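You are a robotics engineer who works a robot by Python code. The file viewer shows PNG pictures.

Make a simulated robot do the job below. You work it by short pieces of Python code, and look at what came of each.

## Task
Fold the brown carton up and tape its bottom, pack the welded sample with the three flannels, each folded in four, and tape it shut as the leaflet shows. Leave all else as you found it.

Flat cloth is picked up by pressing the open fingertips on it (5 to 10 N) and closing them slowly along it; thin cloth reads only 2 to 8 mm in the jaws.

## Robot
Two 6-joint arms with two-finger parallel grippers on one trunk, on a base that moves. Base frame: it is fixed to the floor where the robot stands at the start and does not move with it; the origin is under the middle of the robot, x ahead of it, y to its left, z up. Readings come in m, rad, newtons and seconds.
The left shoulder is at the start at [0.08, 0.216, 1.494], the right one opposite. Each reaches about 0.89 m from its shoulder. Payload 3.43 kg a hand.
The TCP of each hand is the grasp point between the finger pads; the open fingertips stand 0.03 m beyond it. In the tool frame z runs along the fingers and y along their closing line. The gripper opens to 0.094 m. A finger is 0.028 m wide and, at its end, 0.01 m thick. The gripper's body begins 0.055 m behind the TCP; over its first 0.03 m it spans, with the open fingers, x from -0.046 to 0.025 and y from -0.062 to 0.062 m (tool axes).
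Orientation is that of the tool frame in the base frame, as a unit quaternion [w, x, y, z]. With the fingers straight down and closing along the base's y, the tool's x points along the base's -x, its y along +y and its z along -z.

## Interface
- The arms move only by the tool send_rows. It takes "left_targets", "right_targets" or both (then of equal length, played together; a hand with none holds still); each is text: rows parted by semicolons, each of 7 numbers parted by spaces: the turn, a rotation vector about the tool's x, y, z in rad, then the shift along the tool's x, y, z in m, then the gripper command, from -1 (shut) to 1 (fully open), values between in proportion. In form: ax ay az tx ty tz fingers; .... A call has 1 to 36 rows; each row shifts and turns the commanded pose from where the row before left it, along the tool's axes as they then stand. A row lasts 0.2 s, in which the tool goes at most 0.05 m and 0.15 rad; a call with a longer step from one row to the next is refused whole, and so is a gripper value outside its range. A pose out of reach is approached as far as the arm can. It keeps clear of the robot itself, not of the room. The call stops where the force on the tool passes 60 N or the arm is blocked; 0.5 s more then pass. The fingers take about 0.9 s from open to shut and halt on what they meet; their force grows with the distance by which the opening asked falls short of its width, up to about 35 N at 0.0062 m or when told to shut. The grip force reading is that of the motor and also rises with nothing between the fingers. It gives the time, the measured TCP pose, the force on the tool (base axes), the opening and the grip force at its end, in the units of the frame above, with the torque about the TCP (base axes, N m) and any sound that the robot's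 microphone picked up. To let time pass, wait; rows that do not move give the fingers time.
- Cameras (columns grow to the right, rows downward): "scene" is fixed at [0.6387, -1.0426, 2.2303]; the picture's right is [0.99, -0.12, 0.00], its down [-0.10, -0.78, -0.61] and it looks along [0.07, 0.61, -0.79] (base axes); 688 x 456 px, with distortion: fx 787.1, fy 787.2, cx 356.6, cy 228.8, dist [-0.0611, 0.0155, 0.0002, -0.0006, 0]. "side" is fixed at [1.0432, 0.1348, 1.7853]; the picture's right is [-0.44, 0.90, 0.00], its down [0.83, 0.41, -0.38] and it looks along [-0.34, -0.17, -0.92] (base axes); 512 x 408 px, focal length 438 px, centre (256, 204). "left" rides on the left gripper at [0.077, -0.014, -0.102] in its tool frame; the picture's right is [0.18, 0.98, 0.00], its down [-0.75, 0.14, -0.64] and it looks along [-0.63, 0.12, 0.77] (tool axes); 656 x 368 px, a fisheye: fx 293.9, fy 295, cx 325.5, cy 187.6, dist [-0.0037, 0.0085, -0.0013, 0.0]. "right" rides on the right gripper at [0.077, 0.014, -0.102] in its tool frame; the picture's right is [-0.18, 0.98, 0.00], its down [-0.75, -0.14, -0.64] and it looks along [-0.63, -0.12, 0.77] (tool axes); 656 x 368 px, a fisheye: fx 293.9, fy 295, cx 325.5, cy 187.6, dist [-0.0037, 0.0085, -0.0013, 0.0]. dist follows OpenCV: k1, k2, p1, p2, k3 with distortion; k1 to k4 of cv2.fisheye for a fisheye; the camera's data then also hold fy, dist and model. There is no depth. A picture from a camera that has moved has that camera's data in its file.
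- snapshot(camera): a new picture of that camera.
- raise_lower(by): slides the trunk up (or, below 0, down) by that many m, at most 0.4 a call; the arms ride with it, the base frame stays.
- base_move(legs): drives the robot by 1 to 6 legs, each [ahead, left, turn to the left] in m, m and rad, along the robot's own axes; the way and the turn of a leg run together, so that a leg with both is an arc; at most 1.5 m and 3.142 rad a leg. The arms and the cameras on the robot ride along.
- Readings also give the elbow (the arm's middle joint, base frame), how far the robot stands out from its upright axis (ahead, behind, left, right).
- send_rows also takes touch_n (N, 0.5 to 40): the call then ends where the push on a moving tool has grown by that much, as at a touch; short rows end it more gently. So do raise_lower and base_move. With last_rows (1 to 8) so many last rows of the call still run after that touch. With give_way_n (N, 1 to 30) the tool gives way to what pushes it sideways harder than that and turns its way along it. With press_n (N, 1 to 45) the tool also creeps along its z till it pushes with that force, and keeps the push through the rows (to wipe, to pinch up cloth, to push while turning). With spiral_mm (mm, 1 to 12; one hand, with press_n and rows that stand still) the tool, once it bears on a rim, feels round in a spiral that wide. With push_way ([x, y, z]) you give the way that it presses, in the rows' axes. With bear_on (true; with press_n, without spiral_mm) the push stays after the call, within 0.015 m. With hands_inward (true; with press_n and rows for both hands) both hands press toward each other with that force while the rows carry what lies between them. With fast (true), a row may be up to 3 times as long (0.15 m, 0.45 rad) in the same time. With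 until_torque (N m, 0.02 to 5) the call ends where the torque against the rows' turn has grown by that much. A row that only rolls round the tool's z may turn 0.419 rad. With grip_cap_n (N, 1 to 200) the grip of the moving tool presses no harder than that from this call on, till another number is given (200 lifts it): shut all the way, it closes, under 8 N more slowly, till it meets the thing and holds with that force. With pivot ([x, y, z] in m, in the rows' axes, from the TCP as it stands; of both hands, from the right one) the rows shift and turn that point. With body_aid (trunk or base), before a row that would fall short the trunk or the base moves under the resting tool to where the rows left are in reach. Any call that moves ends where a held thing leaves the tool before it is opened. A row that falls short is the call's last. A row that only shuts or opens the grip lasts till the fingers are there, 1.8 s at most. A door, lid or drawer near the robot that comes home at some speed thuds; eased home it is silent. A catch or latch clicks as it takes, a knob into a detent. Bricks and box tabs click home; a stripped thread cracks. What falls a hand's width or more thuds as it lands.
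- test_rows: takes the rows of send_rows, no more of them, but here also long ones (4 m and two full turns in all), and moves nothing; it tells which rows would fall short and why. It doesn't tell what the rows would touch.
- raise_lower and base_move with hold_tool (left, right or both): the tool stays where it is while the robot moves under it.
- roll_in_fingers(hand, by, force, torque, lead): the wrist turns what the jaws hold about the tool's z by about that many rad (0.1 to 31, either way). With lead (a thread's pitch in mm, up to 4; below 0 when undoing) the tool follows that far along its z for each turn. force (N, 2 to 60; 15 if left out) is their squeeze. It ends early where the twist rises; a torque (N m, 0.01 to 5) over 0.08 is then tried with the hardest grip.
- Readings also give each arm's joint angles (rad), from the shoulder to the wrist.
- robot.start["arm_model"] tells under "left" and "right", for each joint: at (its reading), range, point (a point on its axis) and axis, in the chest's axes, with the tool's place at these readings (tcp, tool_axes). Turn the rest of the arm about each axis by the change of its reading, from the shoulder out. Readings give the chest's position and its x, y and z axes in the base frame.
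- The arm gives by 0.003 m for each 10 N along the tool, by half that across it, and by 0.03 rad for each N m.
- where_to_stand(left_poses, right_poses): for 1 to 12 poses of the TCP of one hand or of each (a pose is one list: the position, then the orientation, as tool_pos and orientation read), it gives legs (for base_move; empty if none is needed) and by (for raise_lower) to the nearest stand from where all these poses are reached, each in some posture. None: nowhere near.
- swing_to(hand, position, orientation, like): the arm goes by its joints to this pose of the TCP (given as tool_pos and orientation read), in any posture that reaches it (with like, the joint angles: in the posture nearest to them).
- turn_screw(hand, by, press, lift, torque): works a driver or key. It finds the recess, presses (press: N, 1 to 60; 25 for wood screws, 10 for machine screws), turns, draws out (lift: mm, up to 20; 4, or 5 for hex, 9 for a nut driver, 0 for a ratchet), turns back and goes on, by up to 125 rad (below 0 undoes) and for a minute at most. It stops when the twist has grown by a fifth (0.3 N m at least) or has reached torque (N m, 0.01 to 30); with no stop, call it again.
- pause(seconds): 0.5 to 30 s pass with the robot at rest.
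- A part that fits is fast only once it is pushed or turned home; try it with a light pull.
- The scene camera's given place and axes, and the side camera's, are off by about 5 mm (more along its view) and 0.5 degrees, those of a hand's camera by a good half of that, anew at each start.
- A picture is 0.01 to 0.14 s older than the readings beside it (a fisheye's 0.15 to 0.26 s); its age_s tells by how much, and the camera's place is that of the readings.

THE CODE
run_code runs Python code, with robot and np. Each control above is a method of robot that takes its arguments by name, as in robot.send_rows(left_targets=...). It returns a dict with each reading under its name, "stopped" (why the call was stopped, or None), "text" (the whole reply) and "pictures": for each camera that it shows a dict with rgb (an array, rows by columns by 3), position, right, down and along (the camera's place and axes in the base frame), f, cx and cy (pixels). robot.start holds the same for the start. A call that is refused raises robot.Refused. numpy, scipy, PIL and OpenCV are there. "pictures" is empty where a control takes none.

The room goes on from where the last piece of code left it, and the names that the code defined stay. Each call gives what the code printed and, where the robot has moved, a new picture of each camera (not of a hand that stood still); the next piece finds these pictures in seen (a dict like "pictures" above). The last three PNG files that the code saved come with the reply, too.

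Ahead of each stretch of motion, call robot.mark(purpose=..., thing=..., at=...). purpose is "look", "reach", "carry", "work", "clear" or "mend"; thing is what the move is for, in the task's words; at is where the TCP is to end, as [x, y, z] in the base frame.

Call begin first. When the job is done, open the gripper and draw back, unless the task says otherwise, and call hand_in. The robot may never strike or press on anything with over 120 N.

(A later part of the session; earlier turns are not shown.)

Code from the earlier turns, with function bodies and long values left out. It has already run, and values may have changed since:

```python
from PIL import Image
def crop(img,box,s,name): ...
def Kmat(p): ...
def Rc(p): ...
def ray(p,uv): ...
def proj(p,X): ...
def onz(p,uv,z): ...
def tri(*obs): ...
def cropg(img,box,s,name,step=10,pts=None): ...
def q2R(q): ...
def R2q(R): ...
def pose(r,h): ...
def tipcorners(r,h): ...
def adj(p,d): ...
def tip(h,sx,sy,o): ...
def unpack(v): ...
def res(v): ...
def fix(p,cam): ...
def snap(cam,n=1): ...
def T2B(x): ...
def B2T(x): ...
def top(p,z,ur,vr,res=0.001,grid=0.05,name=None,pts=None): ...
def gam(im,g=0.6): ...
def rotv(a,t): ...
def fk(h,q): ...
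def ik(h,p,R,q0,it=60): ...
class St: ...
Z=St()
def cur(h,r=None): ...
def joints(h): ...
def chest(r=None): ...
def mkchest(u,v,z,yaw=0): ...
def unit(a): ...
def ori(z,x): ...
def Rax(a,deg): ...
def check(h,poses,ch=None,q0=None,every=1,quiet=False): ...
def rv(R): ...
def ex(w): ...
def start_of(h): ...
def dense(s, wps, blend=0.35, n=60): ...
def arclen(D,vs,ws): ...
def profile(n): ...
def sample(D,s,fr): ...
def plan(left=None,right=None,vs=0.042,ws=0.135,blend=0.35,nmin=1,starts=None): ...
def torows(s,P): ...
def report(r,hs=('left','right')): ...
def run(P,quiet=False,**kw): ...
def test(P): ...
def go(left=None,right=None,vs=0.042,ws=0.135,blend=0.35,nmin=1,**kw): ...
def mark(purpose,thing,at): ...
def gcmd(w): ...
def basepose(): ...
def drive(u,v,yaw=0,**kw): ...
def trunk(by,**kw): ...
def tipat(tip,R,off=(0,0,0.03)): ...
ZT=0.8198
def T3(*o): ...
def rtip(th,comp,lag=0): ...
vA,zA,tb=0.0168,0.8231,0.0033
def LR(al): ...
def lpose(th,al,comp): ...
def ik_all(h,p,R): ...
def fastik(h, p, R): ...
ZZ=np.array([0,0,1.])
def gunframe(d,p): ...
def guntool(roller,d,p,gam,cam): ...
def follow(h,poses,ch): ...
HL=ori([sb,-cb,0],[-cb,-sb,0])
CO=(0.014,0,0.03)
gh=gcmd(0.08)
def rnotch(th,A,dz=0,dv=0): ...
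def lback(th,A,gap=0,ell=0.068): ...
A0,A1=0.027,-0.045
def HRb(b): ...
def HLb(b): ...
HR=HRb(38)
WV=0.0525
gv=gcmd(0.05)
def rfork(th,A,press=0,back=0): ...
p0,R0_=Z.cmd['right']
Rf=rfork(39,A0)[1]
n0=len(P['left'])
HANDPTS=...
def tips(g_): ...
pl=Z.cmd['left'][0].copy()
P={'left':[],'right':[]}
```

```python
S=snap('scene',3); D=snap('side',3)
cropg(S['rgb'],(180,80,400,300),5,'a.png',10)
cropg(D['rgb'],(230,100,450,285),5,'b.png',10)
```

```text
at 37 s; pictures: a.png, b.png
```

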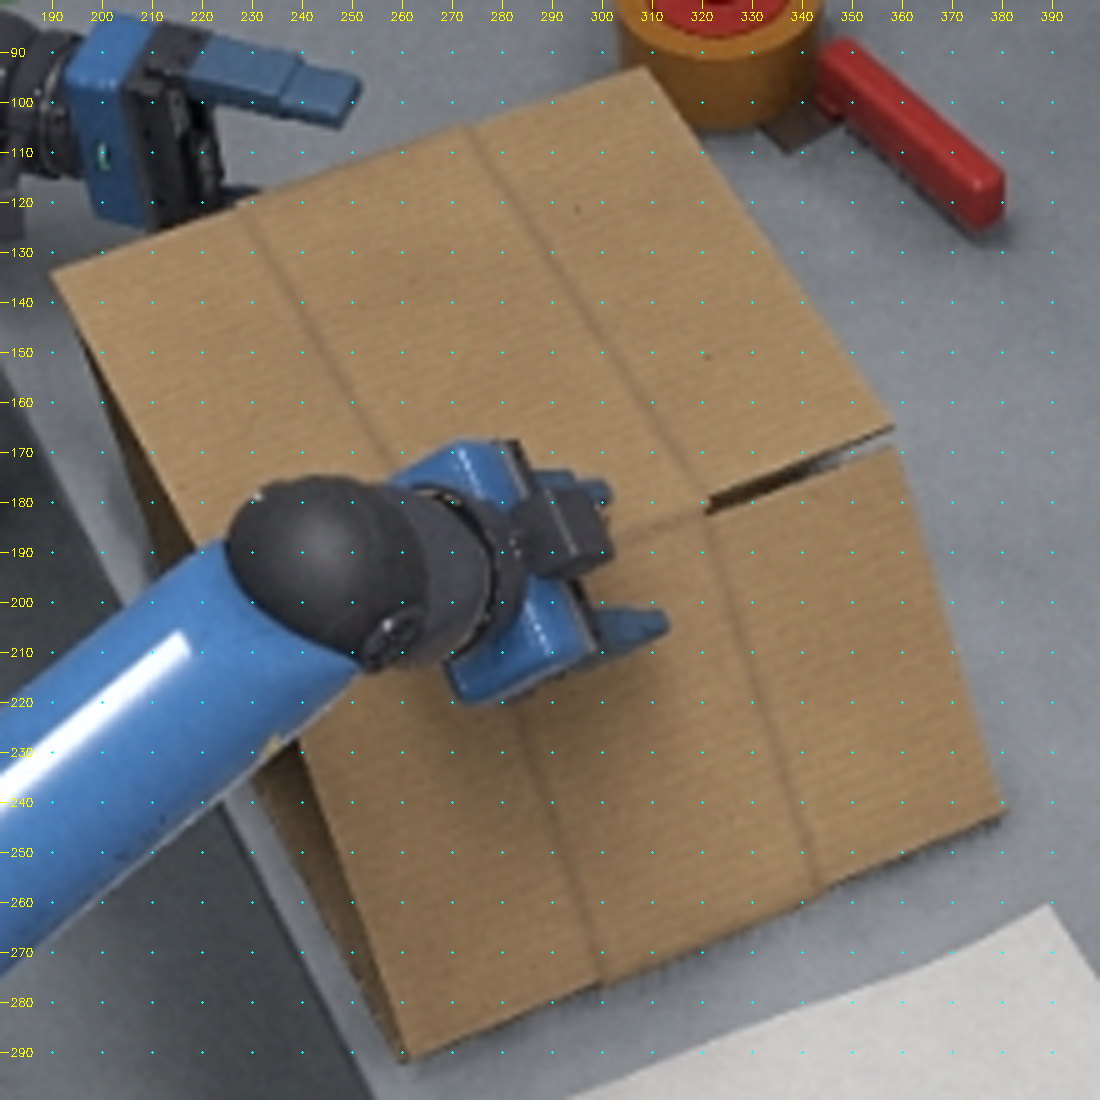

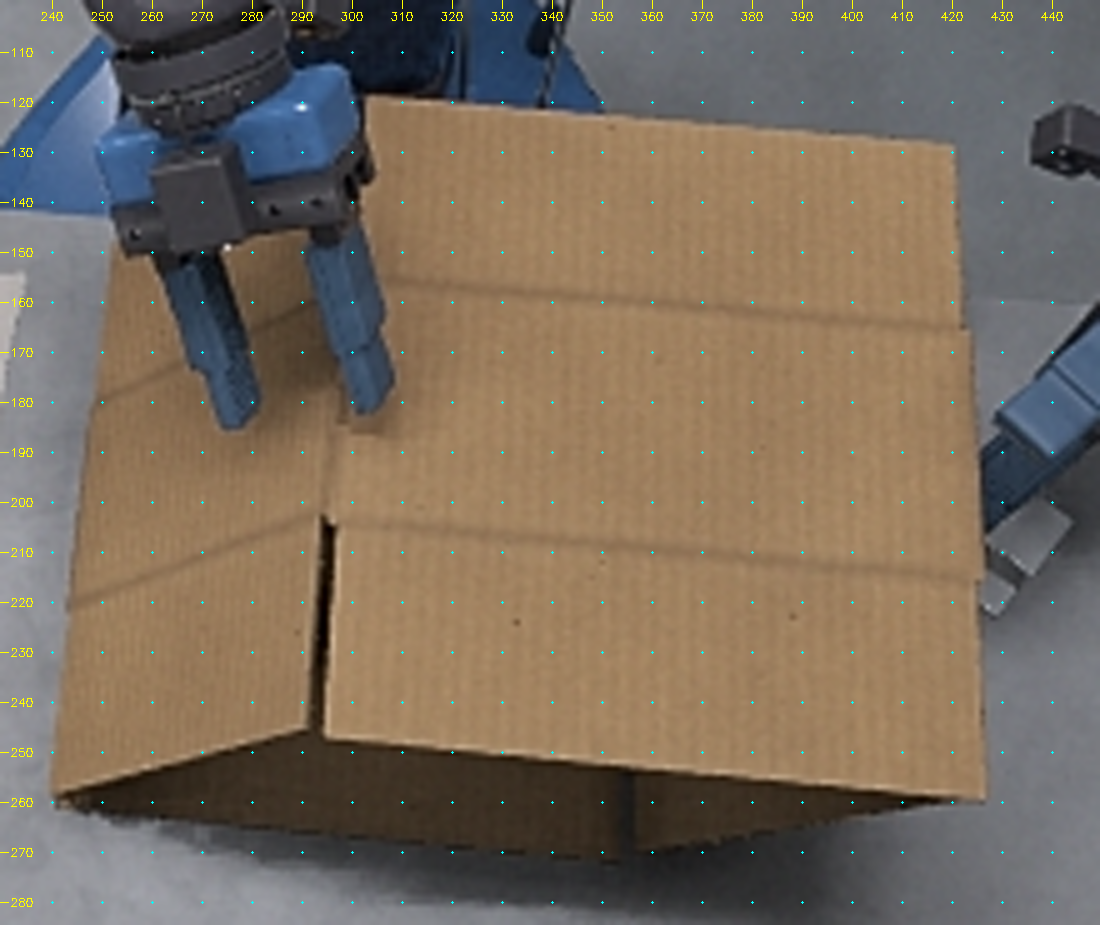

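```python
for a,b in(((358.5,164.7),(294.5,247)),((308.7,92.5),(427,259.5)),((190,134),(420,128.5)),((321,182),(294.5,204)),((380.5,241.5),(240,258.5)),((344,257),(243,222)),((299.5,277),(248,181.5)),((273,104),(426,215.5)),((226.5,120),(423.5,165.5))): print(T3((S,a),(D,b)))
```

```text
(array([ 0.7714, -0.186 ,  0.9668]), [0.0003, 0.0003])
(array([0.7719, 0.0675, 0.9695]), [0.0004, 0.0004])
(array([0.4787, 0.0669, 0.9696]), [0.0002, 0.0002])
(array([ 0.6794, -0.1913,  0.9634]), [0.0003, 0.0003])
(array([ 0.7677, -0.2983,  0.8257]), [0.0013, 0.0013])
(array([ 0.6781, -0.2999,  0.8248]), [0.0008, 0.0008])
(array([ 0.5705, -0.2997,  0.8191]), [0.0009, 0.0009])
(array([0.6818, 0.0694, 0.9706]), [0.0006, 0.0006])
(array([0.568 , 0.0709, 0.9687]), [0.0002, 0.0002])
at 37 s; pictures: none, as the robot has not moved
```

```python
A1=-0.043; Z.g['right']=gv
P={'left':[],'right':[]}
for f in profile(6)[0]:
    th=127+26*f
    P['right'].append(rfork(th,A1,0.0))
    P['left'].append((pl+np.array([0,0.012+0.172*np.sin(np.radians(th-90)),0.012+0.008*f]),HL,gh))
P['right']+= [P['right'][-1]]*2; P['left']+=[P['left'][-1]]*2
r=run(P,quiet=True); report(r)
S=snap('scene',2); Image.fromarray(S['rgb']).save('a.png')
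if not r['stopped']:
    P={'right':[rfork(153-68*f,A1,-0.006*f) for f in profile(12)[0]]}
    r=run(P)
```

```text
t=38.6 stopped=stopped in row 6 (right hand): the force on the tool passed its limit at 66 N (the readings are from after the stop); the commanded pose is now the measured one
 l p=[0.6098 0.1491 0.9579] F=[0.9 0.3 0.4] T=[-0.03 -0.02 -0.05] gap=0.0803 fg=0.0 q=[ 0.74  0.24  0.8   1.61 -1.51 -0.53]
 r p=[ 0.6192 -0.1534  0.976 ] F=[1.6 1.  5.9] T=[ 0.36  0.12 -0.05] gap=0.0494 fg=1.4 q=[-0.54  0.01  1.65 -0.15 -0.88  0.69]
 left joints allow a turn about the tool's z of: [2.443, -3.491] | right joints allow a turn about the tool's z of: [2.269, -3.665] | stops so far: 1, the hardest at 66 N | stopped in row 6 (right hand): the force on the tool passed its limit at 66 N (the readings are from after the stop); the commanded pose is now the measured one
at 39 s; hardest force stop 66 N; pictures: scene, right, left, side, a.png
```

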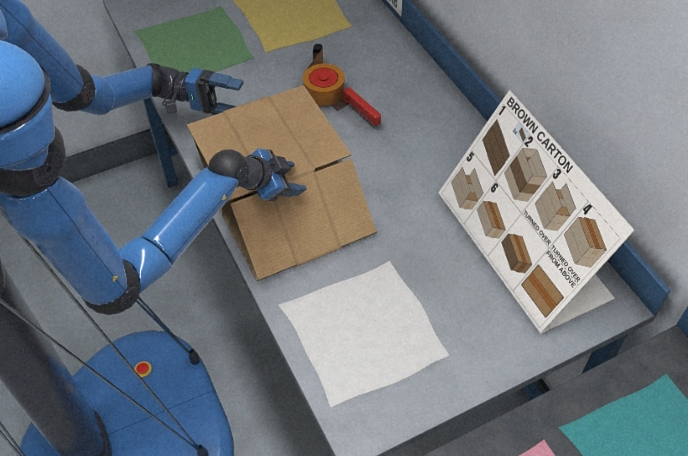

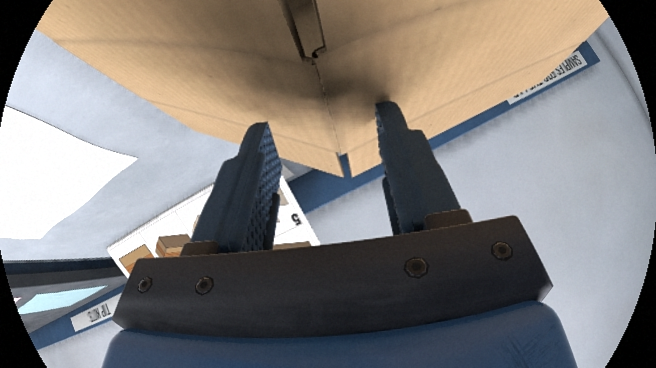

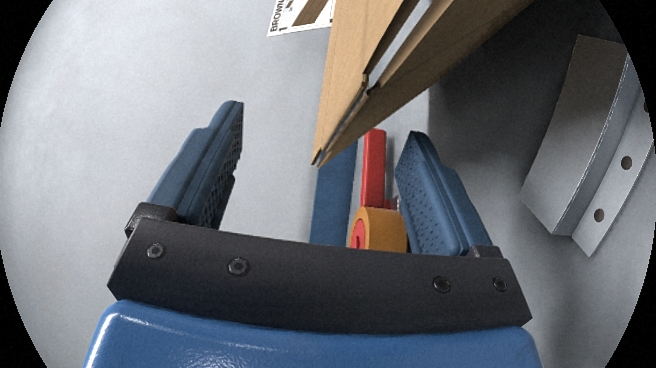

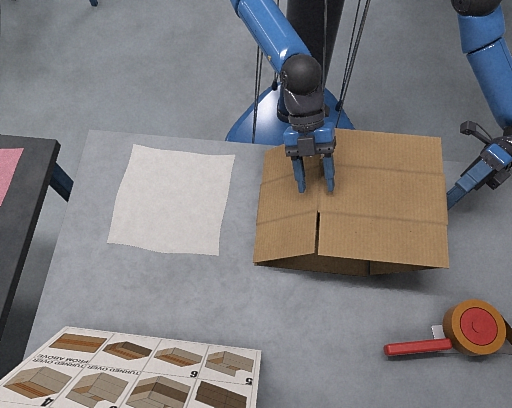

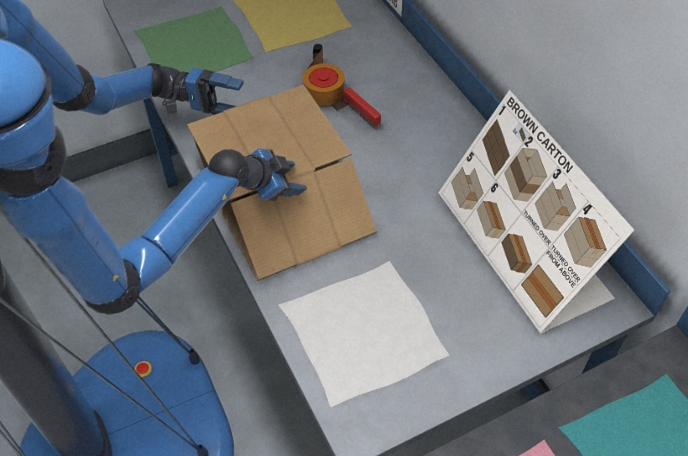

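```python
S=snap('scene',3); D=snap('side',3)
cropg(S['rgb'],(175,70,395,290),5,'a.png',10)
cropg(D['rgb'],(240,110,470,290),5,'b.png',10)
```

```text
at 39 s; pictures: a.png, b.png
```

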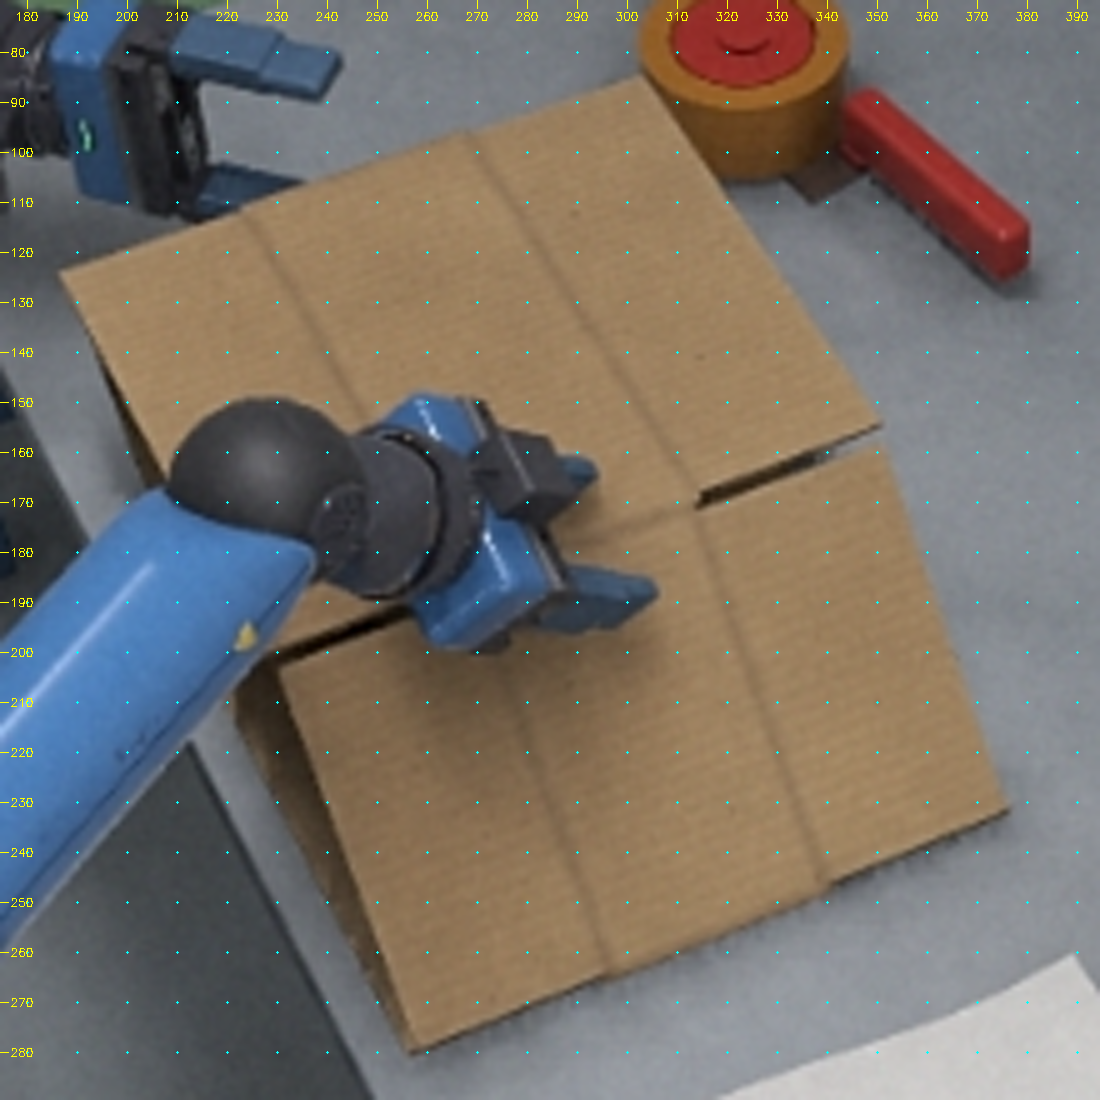

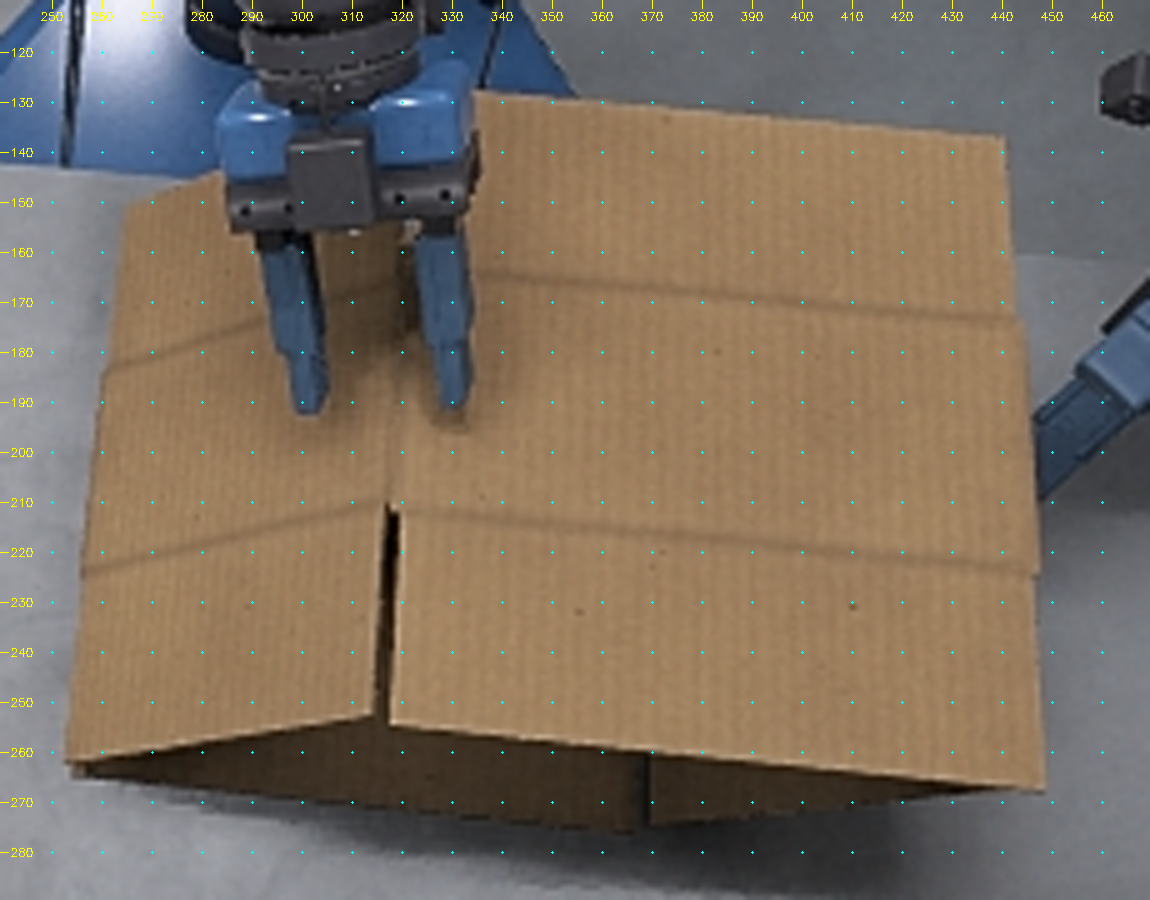

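```python
for a,b in(((351,154.5),(317.5,254.5)),((302.5,84.5),(448.5,267.5)),((186.5,124),(440.5,137.5)),((314,171),(317.5,211)),((376,231.5),(253,262)),((339,246.5),(256,224.5)),((296,264.5),(260.5,184)),((267.5,96),(447,224)),((222,111.5),(443.5,173.5)),((257,279.5),(265,151))): print(T3((S,a),(D,b)))
```

```text
(array([ 0.7773, -0.139 ,  0.9513]), [0.0002, 0.0002])
(array([0.7781, 0.1152, 0.953 ]), [0.0005, 0.0005])
(array([0.4859, 0.1172, 0.9529]), [0.0003, 0.0003])
(array([ 0.6845, -0.143 ,  0.9484]), [0.0004, 0.0004])
(array([ 0.7725, -0.2684,  0.8247]), [0.0013, 0.0013])
(array([ 0.6812, -0.2692,  0.8246]), [0.0008, 0.0008])
(array([ 0.5764, -0.2688,  0.8233]), [0.0006, 0.0006])
(array([0.6879, 0.1181, 0.9523]), [0.0001, 0.0001])
(array([0.5735, 0.1187, 0.952 ]), [0.0004, 0.0004])
(array([ 0.4852, -0.2664,  0.8238]), [0.0005, 0.0005])
at 39 s; pictures: none, as the robot has not moved
```

```python
Z.r=robot.pause(seconds=4); report(Z.r,('right',))
A1=-0.010; UC=0.6305; Z.g['right']=gv
def sh(x,d): return (x[0]+np.array(d),)+tuple(x[1:])
mark('reach','brown carton',tipat([UC,-0.345,0.925],HR,CO))
Wr=[sh(rfork(th,A1,-0.004-0.006*(135-th)/50),[0.009,0,0]) for th in(133,125,115,105,95,85,76)]+[(tipat([UC,-0.36,0.965],Rax('u',-20)@HR,CO),Rax('u',-20)@HR,gh),(tipat([UC,-0.352,0.927],HR,CO),HR,gh)]
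P=plan(right=Wr,vs=0.025)
n=len(P['right']); pl0=cur('left')[0]; pl1=tipat([UC,0.012,0.927],HL,CO)
# left hand follows the wall back, always behind it
P['left']=[]
for i,(p,R,_) in enumerate(P['right']):
    f=np.clip((i+1-2)/(n-3),0,1); f=f*f*(3-2*f); P['left'].append((pl0+(pl1-pl0)*f,HL,gh))
print([(round(a[0][1]-0.031,3),round(b[0][1]+0.03+0.26,3)) for a,b in zip(P['left'],P['right'])])
r=run(P)
S=snap('scene',3); D=snap('side',3)
cropg(S['rgb'],(175,80,405,300),5,'a.png',10)
cropg(D['rgb'],(200,90,440,290),5,'b.png',10)
```

```text
t=42.8 stopped=None
 r p=[ 0.6187 -0.1543  0.9764] F=[-0.9 -0.5  5.1] T=[0.36 0.09 0.09] gap=0.0493 fg=0.8 q=[-0.55  0.01  1.65 -0.15 -0.89  0.69]
 stops so far: 1, the hardest at 66 N
[(np.float64(0.117), np.float64(0.134)), (np.float64(0.117), np.float64(0.124)), (np.float64(0.115), np.float64(0.103)), (np.float64(0.109), np.float64(0.08)), (np.float64(0.101), np.float64(0.056)), (np.float64(0.09), np.float64(0.032)), (np.float64(0.078), np.float64(0.007)), (np.float64(0.065), np.float64(-0.018)), (np.float64(0.052), np.float64(-0.041)), (np.float64(0.039), np.float64(-0.063)), (np.float64(0.029), np.float64(-0.084)), (np.float64(0.02), np.float64(-0.098)), (np.float64(0.014), np.float64(-0.097)), (np.float64(0.012), np.float64(-0.095)), (np.float64(0.012), np.float64(-0.094))]
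t=46.3 stopped=None
 r p=[ 0.6229 -0.3853  0.9264] F=[-0.3 -0.2  1.7] T=[ 0.17  0.47 -0.04] gap=0.0794 fg=0.1 q=[ 0.44  0.29  0.6   1.7  -1.41 -0.7 ] dev=[-0.1 -1.  -0.6] 0.006
 l p=[0.6204 0.0432 0.9261] F=[0.1 1.4 0.4] T=[-0.23  0.26 -0.02] gap=0.0803 fg=0.1 q=[ 0.47  0.15  0.8   1.77 -1.3  -0.65] dev=[ 1.2  0.1 -0.9] 0.004
 left joints allow a turn about the tool's z of: [2.269, -3.665] | right joints allow a turn about the tool's z of: [3.665, -2.269] | stops so far: 1, the hardest at 66 N
at 46 s; pictures: scene, right, left, side, a.png, b.png
```

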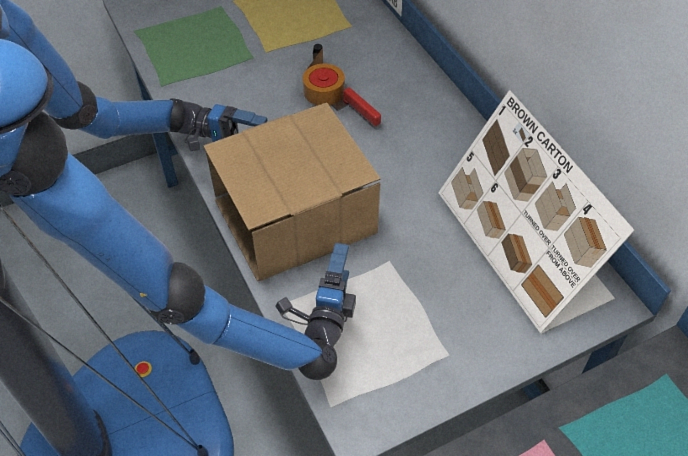

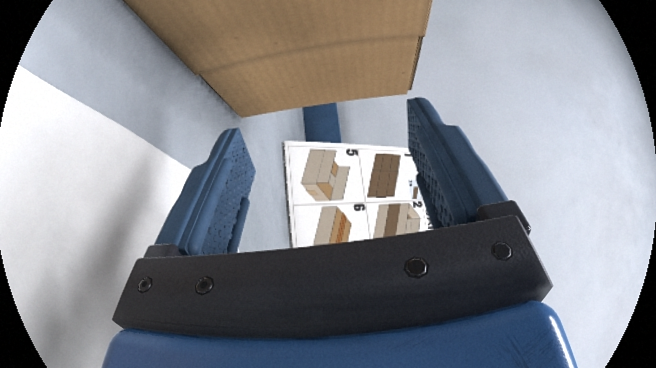

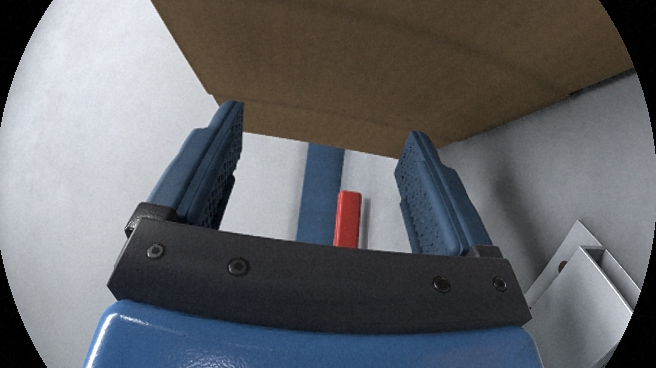

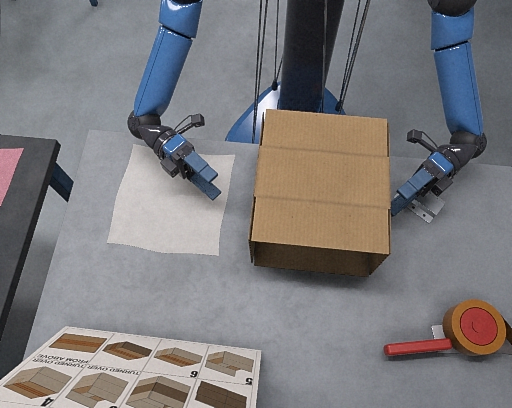

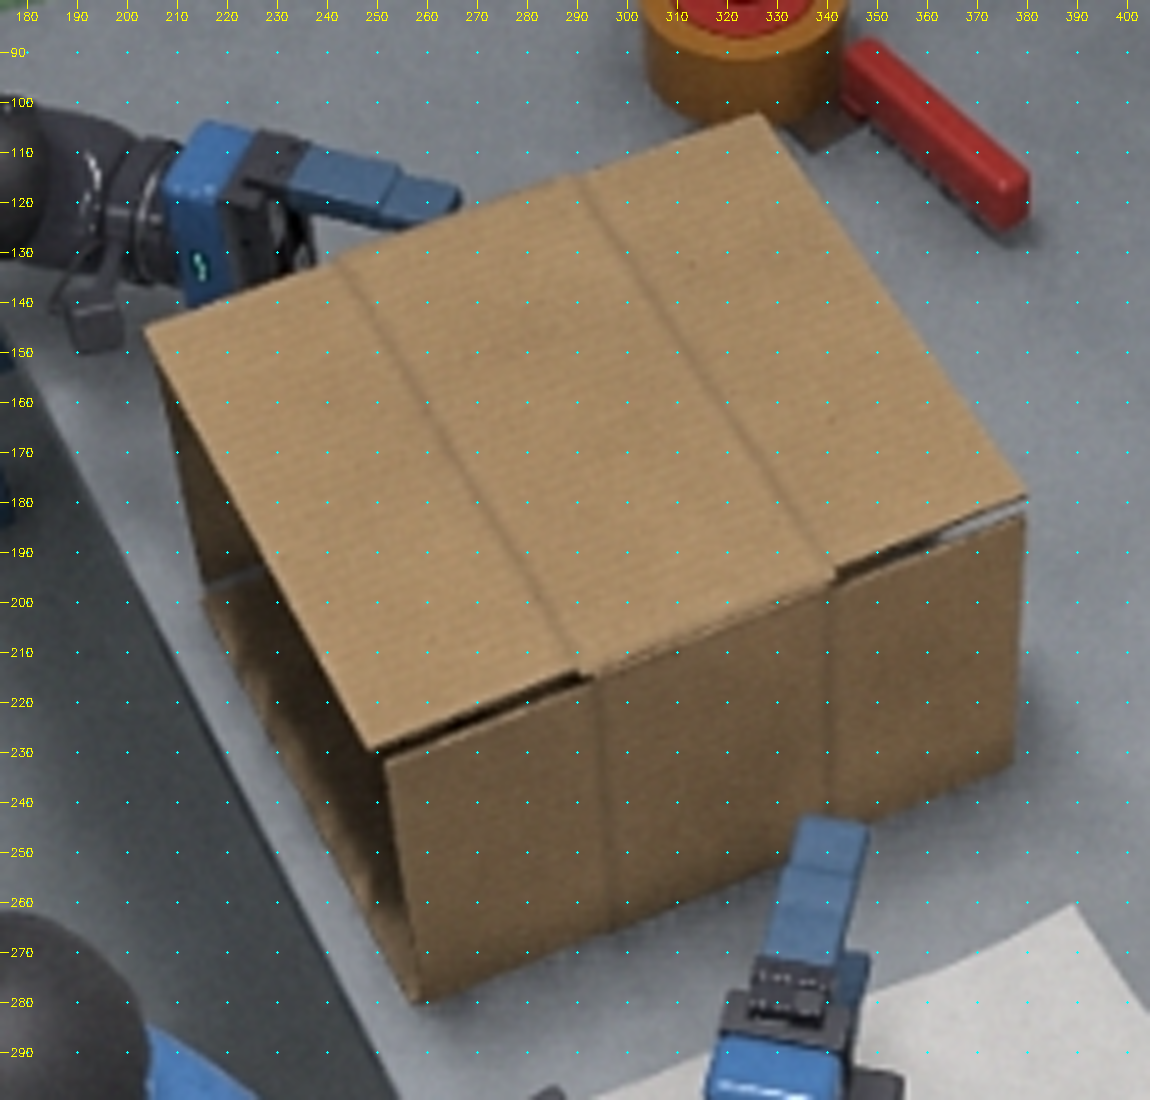

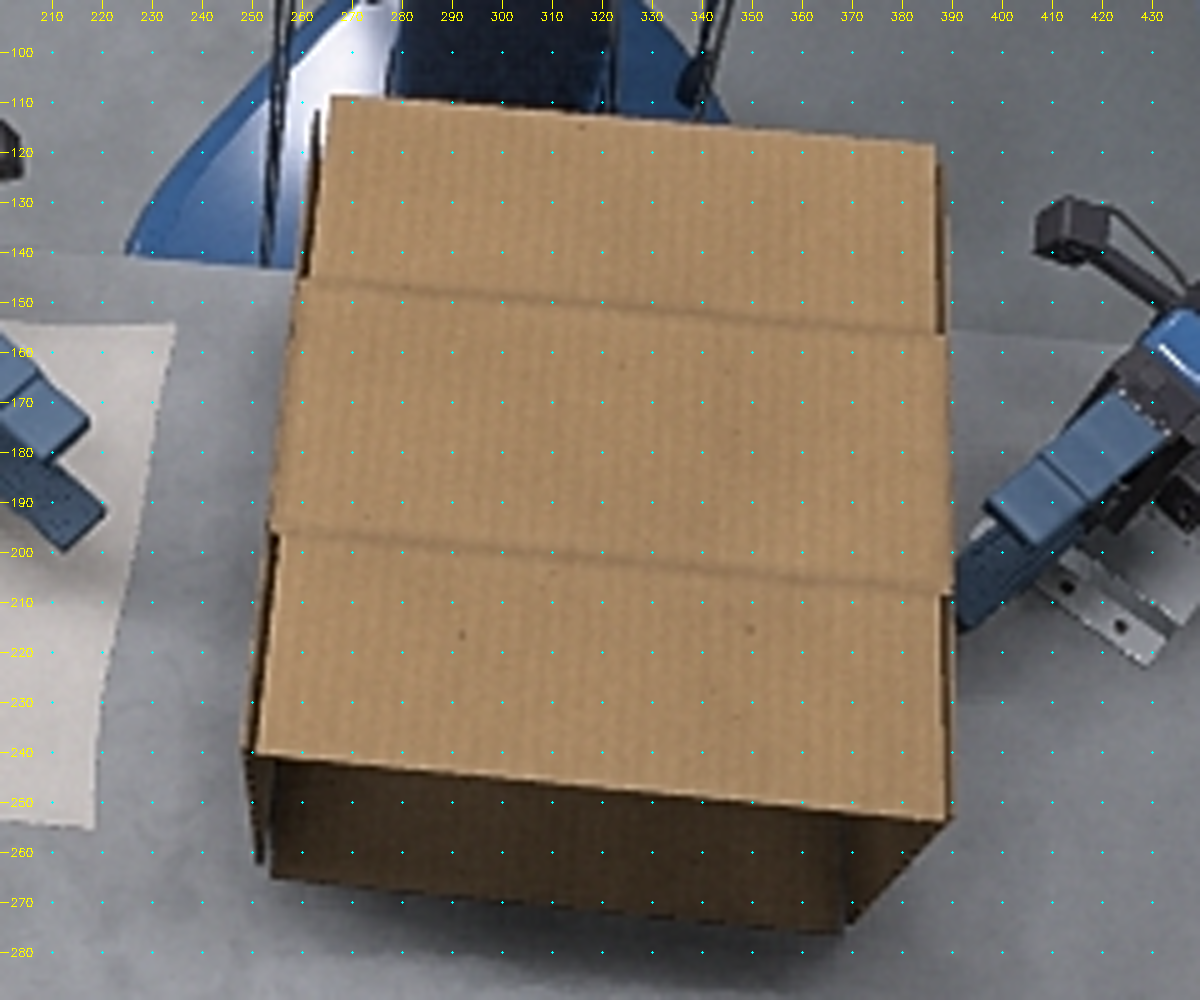

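```python
for a,b in(((380,178.3),(251,240.5)),((326.5,102.3),(388.5,254)),((203.5,145.5),(386.5,118.7)),((248.5,229),(266,108.7)),((377,232.5),(251.5,262.5)),((379.5,182.5),(248,239))): print(T3((S,a),(D,b)))
print(B2T(onz(D,[(254,265),(368,276.5)],0.821)))
```

```text
(array([ 0.7781, -0.2697,  1.0033]), [0.0001, 0.0001])
(array([ 0.7791, -0.0153,  1.0041]), [0.0003, 0.0003])
(array([ 0.4858, -0.0153,  1.0055]), [0.0003, 0.0003])
(array([ 0.485 , -0.2682,  1.0041]), [0.0001, 0.0001])
(array([ 0.7736, -0.2715,  0.8238]), [0.001, 0.001])
(array([ 0.774 , -0.2757,  0.9983]), [0.0, 0.0])
[[ 0.7772 -0.2647  0.821 ]
 [ 0.778  -0.0094  0.821 ]]
at 46 s; pictures: none, as the robot has not moved
```

```python
UC=0.632
mark('reach','brown carton',tipat([UC,-0.27,0.927],HR,CO))
r=go(left=[(tipat([UC,-0.004,0.927],HL,CO),HL),(tipat([UC,-0.0105,0.927],HL,CO),HL)],right=[(tipat([UC,-0.279,0.927],HR,CO),HR),(tipat([UC,-0.270,0.927],HR,CO),HR)],vs=0.018)
```

```text
t=47.9 stopped=None
 l p=[0.6221 0.0232 0.9259] F=[0.7 8.7 0.2] T=[-0.28  0.22  0.07] gap=0.0803 fg=0.0 q=[ 0.41  0.12  0.84  1.81 -1.25 -0.65] dev=[ 1.4  2.6 -1.1] 0.002
 r p=[ 0.6244 -0.3066  0.9256] F=[ 0.2 -8.8  2.9] T=[0.22 0.41 0.15] gap=0.0795 fg=0.3 q=[ 0.23  0.17  0.77  1.83 -1.23 -0.68] dev=[-0.1 -4.3 -1.4] 0.010
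 left joints allow a turn about the tool's z of: [2.269, -3.665] | right joints allow a turn about the tool's z of: [3.665, -2.269] | stops so far: 1, the hardest at 66 N
at 48 s; pictures: scene, right, left, side
```

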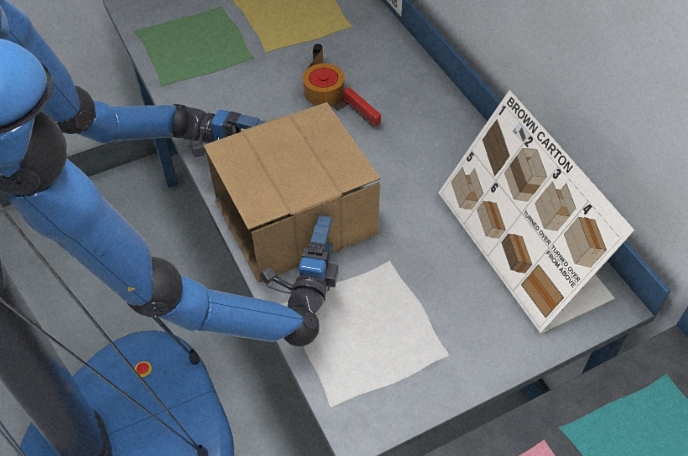

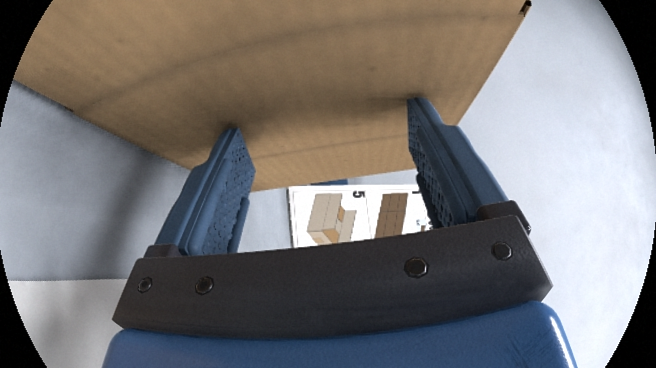

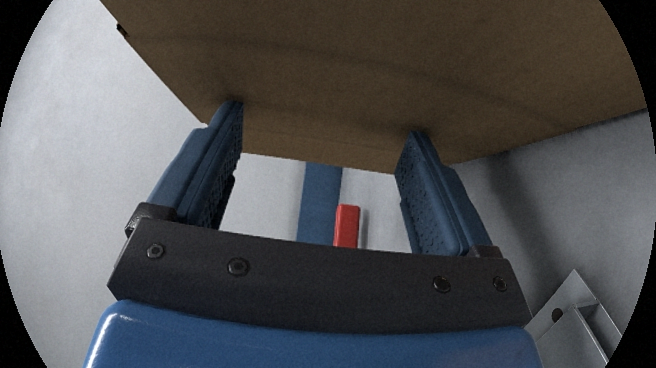

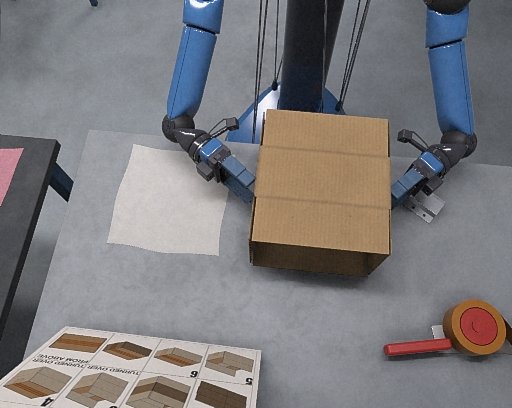

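```python
def carry(c0,body,hands=('left','right'),vs=0.04,ws=0.125,blend=0.3):
    # body: waypoints (centre, rotation) of the held thing; the hands ride rigidly with it
    D=dense((np.array(c0,float),np.eye(3),0),[(b[0],b[1],0) for b in body],blend)
    H={h:[(c+Q@(Z.cmd[h][0]-c0),Q@Z.cmd[h][1],Z.g[h]) for c,Q,_ in D] for h in hands}
    s=np.r_[0,np.cumsum(np.max([np.diff(arclen(H[h],vs,ws)) for h in hands],0))]; n=1
    while profile(n)[1]<s[-1]: n+=1
    B=sample(D,s,profile(n)[0])
    return {h:[(c+Q@(Z.cmd[h][0]-c0),Q@Z.cmd[h][1],Z.g[h]) for c,Q,_ in B] for h in hands},B
c0=np.array([0.632,-0.140,0.913])
body=[(c0+[0,0,0.025],Rax('v',3))]+[(np.array([0.635,-0.14-0.01*f/90,ZT+0.1465*np.sin(np.radians(f))+0.0933*np.cos(np.radians(f))+0.018]),Rax('v',f)) for f in(15,30,45,60,75,88)]+[(np.array([0.635,-0.15,ZT+0.1465+0.001]),Rax('v',90))]
P,B=carry(c0,body)
print([round(c[2]-ZT-0.1465*abs(Q[2,0])-0.0933*abs(Q[2,2]),3) for c,Q,_ in B])
check('left',P['left'],every=5); check('right',P['right'],every=5)
mark('carry','brown carton',P['right'][-1][0])
r=run(P)
```

```text
[np.float64(0.009), np.float64(0.017), np.float64(0.017), np.float64(0.017), np.float64(0.017), np.float64(0.017), np.float64(0.017), np.float64(0.017), np.float64(0.017), np.float64(0.017), np.float64(0.017), np.float64(0.017), np.float64(0.017), np.float64(0.012), np.float64(0.001)]
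l 0 p [0.621 0.021 0.941] q [ 0.41  0.07  0.98  1.76 -1.22 -0.53] err 0.000 mar 0.79 dq 0.15 elb [0.24 0.07 1.13] wr [0.48 0.17 0.94]
l 5 p [0.634 0.017 1.014] q [ 0.35 -0.01  1.58  1.13 -1.25  0.61] err 0.000 mar 0.76 dq 0.19 elb [0.21 0.06 1.13] wr [0.51 0.16 1.1 ]
l 10 p [0.644 0.013 1.022] q [ 0.28  0.2   1.52  0.84 -1.62  1.25] err 0.000 mar 0.39 dq 0.09 elb [0.29 0.07 1.15] wr [0.59 0.16 1.16]
l 14 p [0.649 0.011 0.979] q [ 0.25  0.37  1.18  0.77 -1.72  1.39] err 0.000 mar 0.29 dq 0.07 elb [0.34 0.08 1.17] wr [0.65 0.16 1.12]
r 0 p [ 0.625 -0.302  0.941] q [ 0.22  0.12  0.91  1.78 -1.2  -0.55] err 0.000 mar 0.81 dq 0.14 elb [ 0.25 -0.4   1.14] wr [ 0.5  -0.46  0.94]
r 5 p [ 0.637 -0.306  1.012] q [ 0.21  0.05  1.49  1.21 -1.23  0.58] err 0.000 mar 0.78 dq 0.19 elb [ 0.22 -0.4   1.13] wr [ 0.53 -0.47  1.08]
r 10 p [ 0.646 -0.31   1.018] q [ 0.18  0.23  1.42  0.95 -1.56  1.23] err 0.000 mar 0.45 dq 0.09 elb [ 0.29 -0.41  1.15] wr [ 0.6  -0.47  1.14]
r 14 p [ 0.649 -0.312  0.975] q [ 0.16  0.39  1.07  0.89 -1.64  1.37] err 0.000 mar 0.36 dq 0.08 elb [ 0.34 -0.42  1.17] wr [ 0.65 -0.47  1.1 ]
t=51.4 stopped=None
 l p=[0.6492 0.0126 0.9788] F=[-1.   6.9  2.2] T=[-0.11  0.26 -0.12] gap=0.0803 fg=0.1 q=[ 0.25  0.38  1.17  0.76 -1.73  1.38] dev=[0.2 2.  0.2] 0.014
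 r p=[ 0.6496 -0.3168  0.9748] F=[-0.6 -8.9  2.8] T=[ 0.14 -0.48 -0.04] gap=0.0795 fg=0.2 q=[ 0.17  0.39  1.08  0.88 -1.65  1.36] dev=[ 0.6 -4.5  0.1] 0.014
 left joints allow a turn about the tool's z of: [4.363, -1.571] | right joints allow a turn about the tool's z of: [1.571, -4.363] | stops so far: 1, the hardest at 66 N
at 51 s; pictures: scene, right, left, side
```

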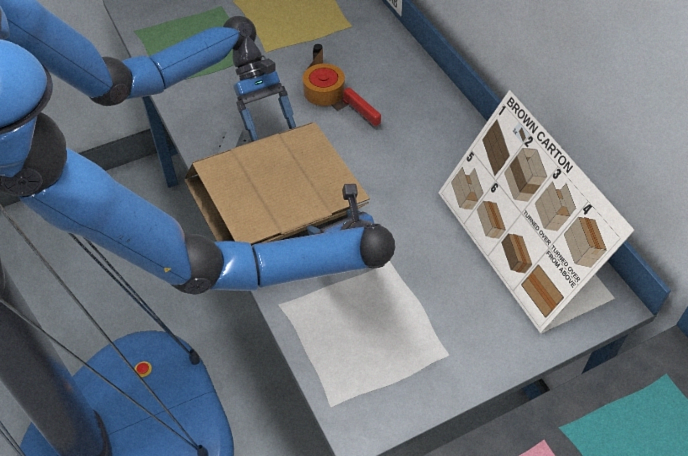

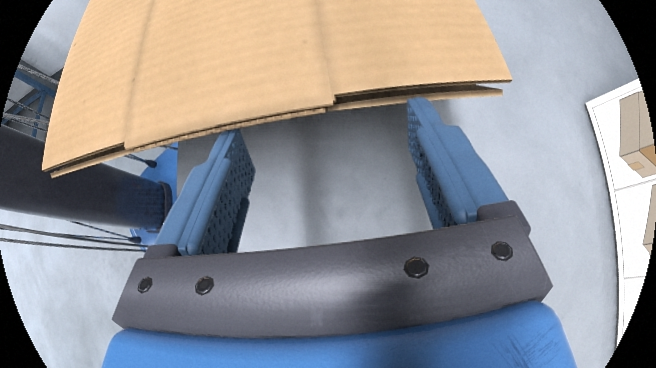

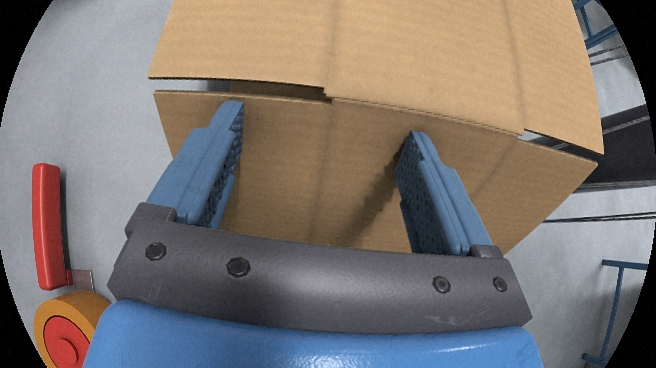

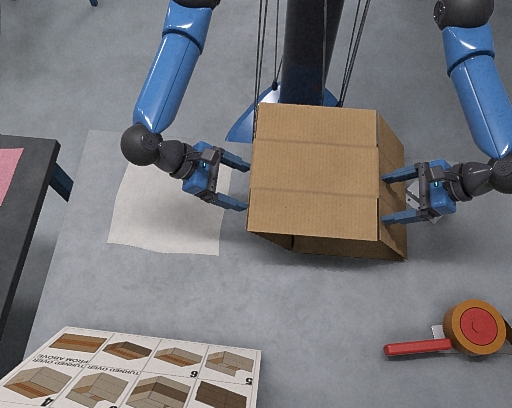

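```python
S=snap('scene',3); D=snap('side',3)
cropg(S['rgb'],(170,90,400,300),5,'a.png',10)
cropg(D['rgb'],(200,90,450,290),5,'b.png',10)
```

```text
at 51 s; pictures: a.png, b.png
```

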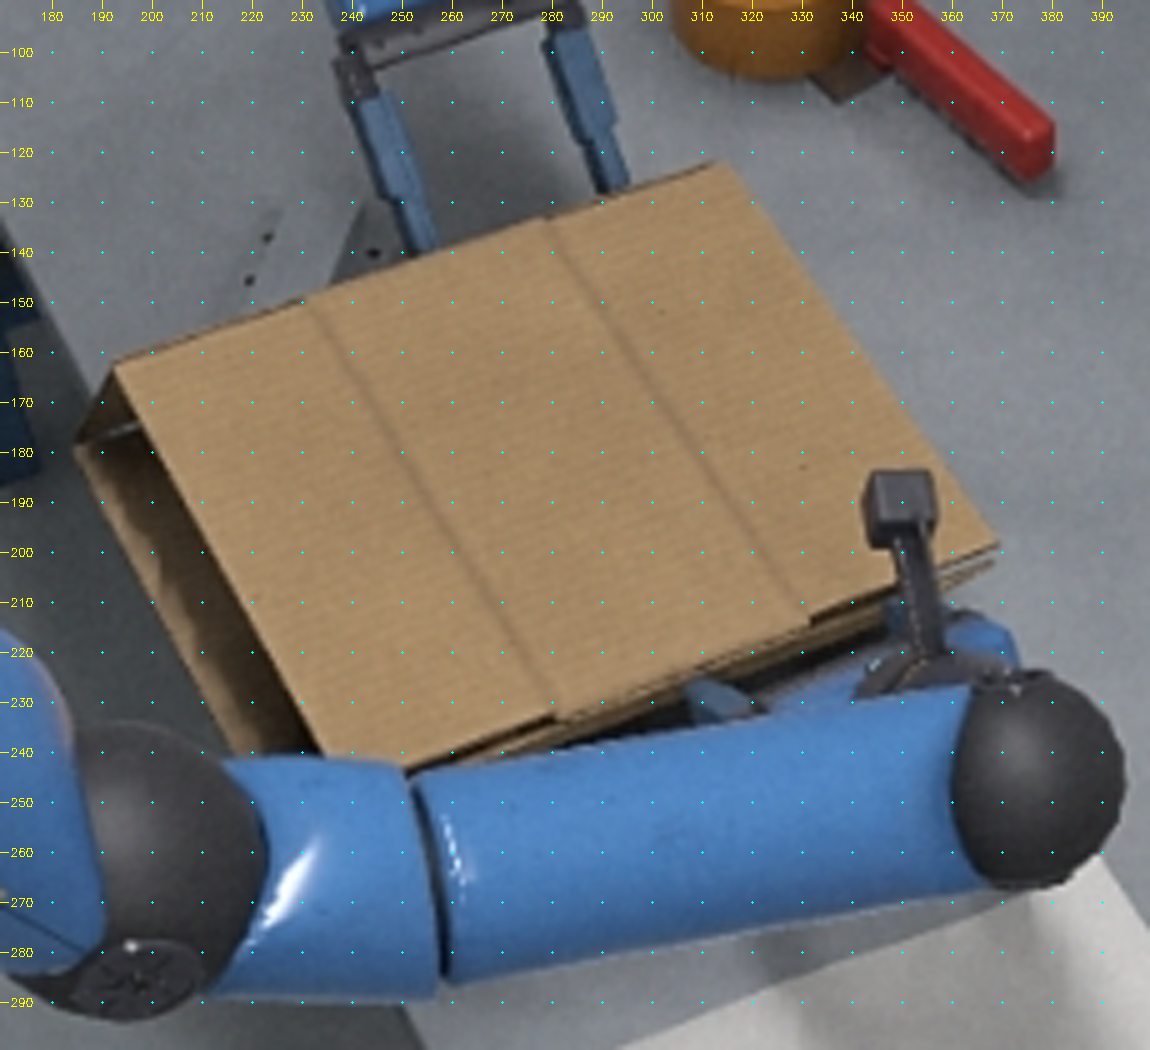

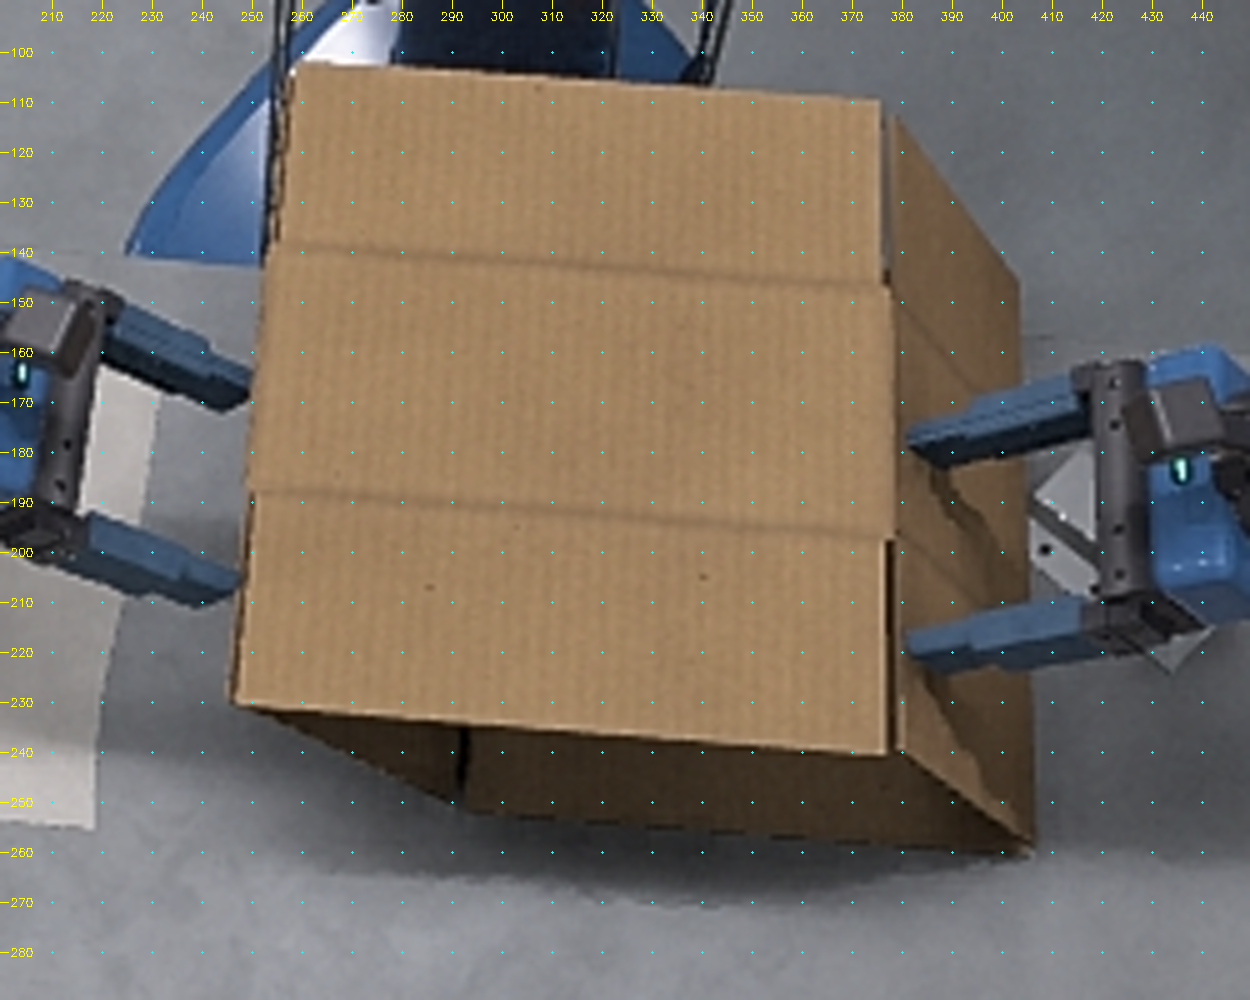

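```python
for a,b in(((369.5,198.3),(247,230.5)),((313.5,122),(376.5,240.5)),((192,163),(375.5,109.5)),((185,178),(403.5,147)),((331.5,214),(249,187.5)),((280,233.5),(253,138.5)),((278.5,132.5),(378,197.5))): print(T3((S,a),(D,b)))
print(B2T(onz(D,[(293,252),(406,261)],0.821)))
print('sample holes',B2T(onz(S,[(223.2,137),(219.5,145.7),(244.5,140.2)],0.824)),B2T(onz(D,(408.8,199.5),0.824)))
print('before',B2T(onz(S,[(224.2,141.3),(221.2,150),(245.7,143.5)],0.824)))
for h in('left','right'): print(h,B2T(tipcorners(Z.r,h)))
```

```text
(array([ 0.7476, -0.2813,  0.9681]), [0.0004, 0.0004])
(array([ 0.7414, -0.0265,  0.9681]), [0.0015, 0.0015])
(array([ 0.45  , -0.0326,  0.9847]), [0.0, 0.0])
(array([0.4446, 0.0748, 0.8312]), [0.0006, 0.0006])
(array([ 0.657 , -0.2867,  0.9734]), [0.0002, 0.0002])
(array([ 0.543 , -0.2889,  0.9776]), [0.0015, 0.0015])
(array([ 0.6542, -0.0263,  0.976 ]), [0.0001, 0.0001])
[[ 0.7383 -0.1794  0.821 ]
 [ 0.7339  0.0759  0.821 ]]
sample holes [[0.5765 0.1654 0.824 ]
 [0.5575 0.1418 0.824 ]
 [0.6194 0.1308 0.824 ]] [0.5825 0.0862 0.824 ]
before [[0.5733 0.1504 0.824 ]
 [0.556  0.1262 0.824 ]
 [0.6177 0.1189 0.824 ]]
left [[ 0.6889 -0.0189  0.9671]
 [ 0.6889  0.001   0.9473]
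 [ 0.6989 -0.019   0.967 ]
 [ 0.6989  0.0009  0.9472]
 [ 0.6086 -0.018   0.9678]
 [ 0.6086  0.0018  0.948 ]
 [ 0.5986 -0.0179  0.9679]
 [ 0.5986  0.0019  0.9481]]
right [[ 0.6098 -0.2847  0.9667]
 [ 0.61   -0.3022  0.9449]
 [ 0.5998 -0.2847  0.9667]
 [ 0.6    -0.3022  0.9448]
 [ 0.6893 -0.2846  0.9672]
 [ 0.6895 -0.3021  0.9453]
 [ 0.6993 -0.2845  0.9673]
 [ 0.6995 -0.3021  0.9454]]
at 51 s; pictures: none, as the robot has not moved
```

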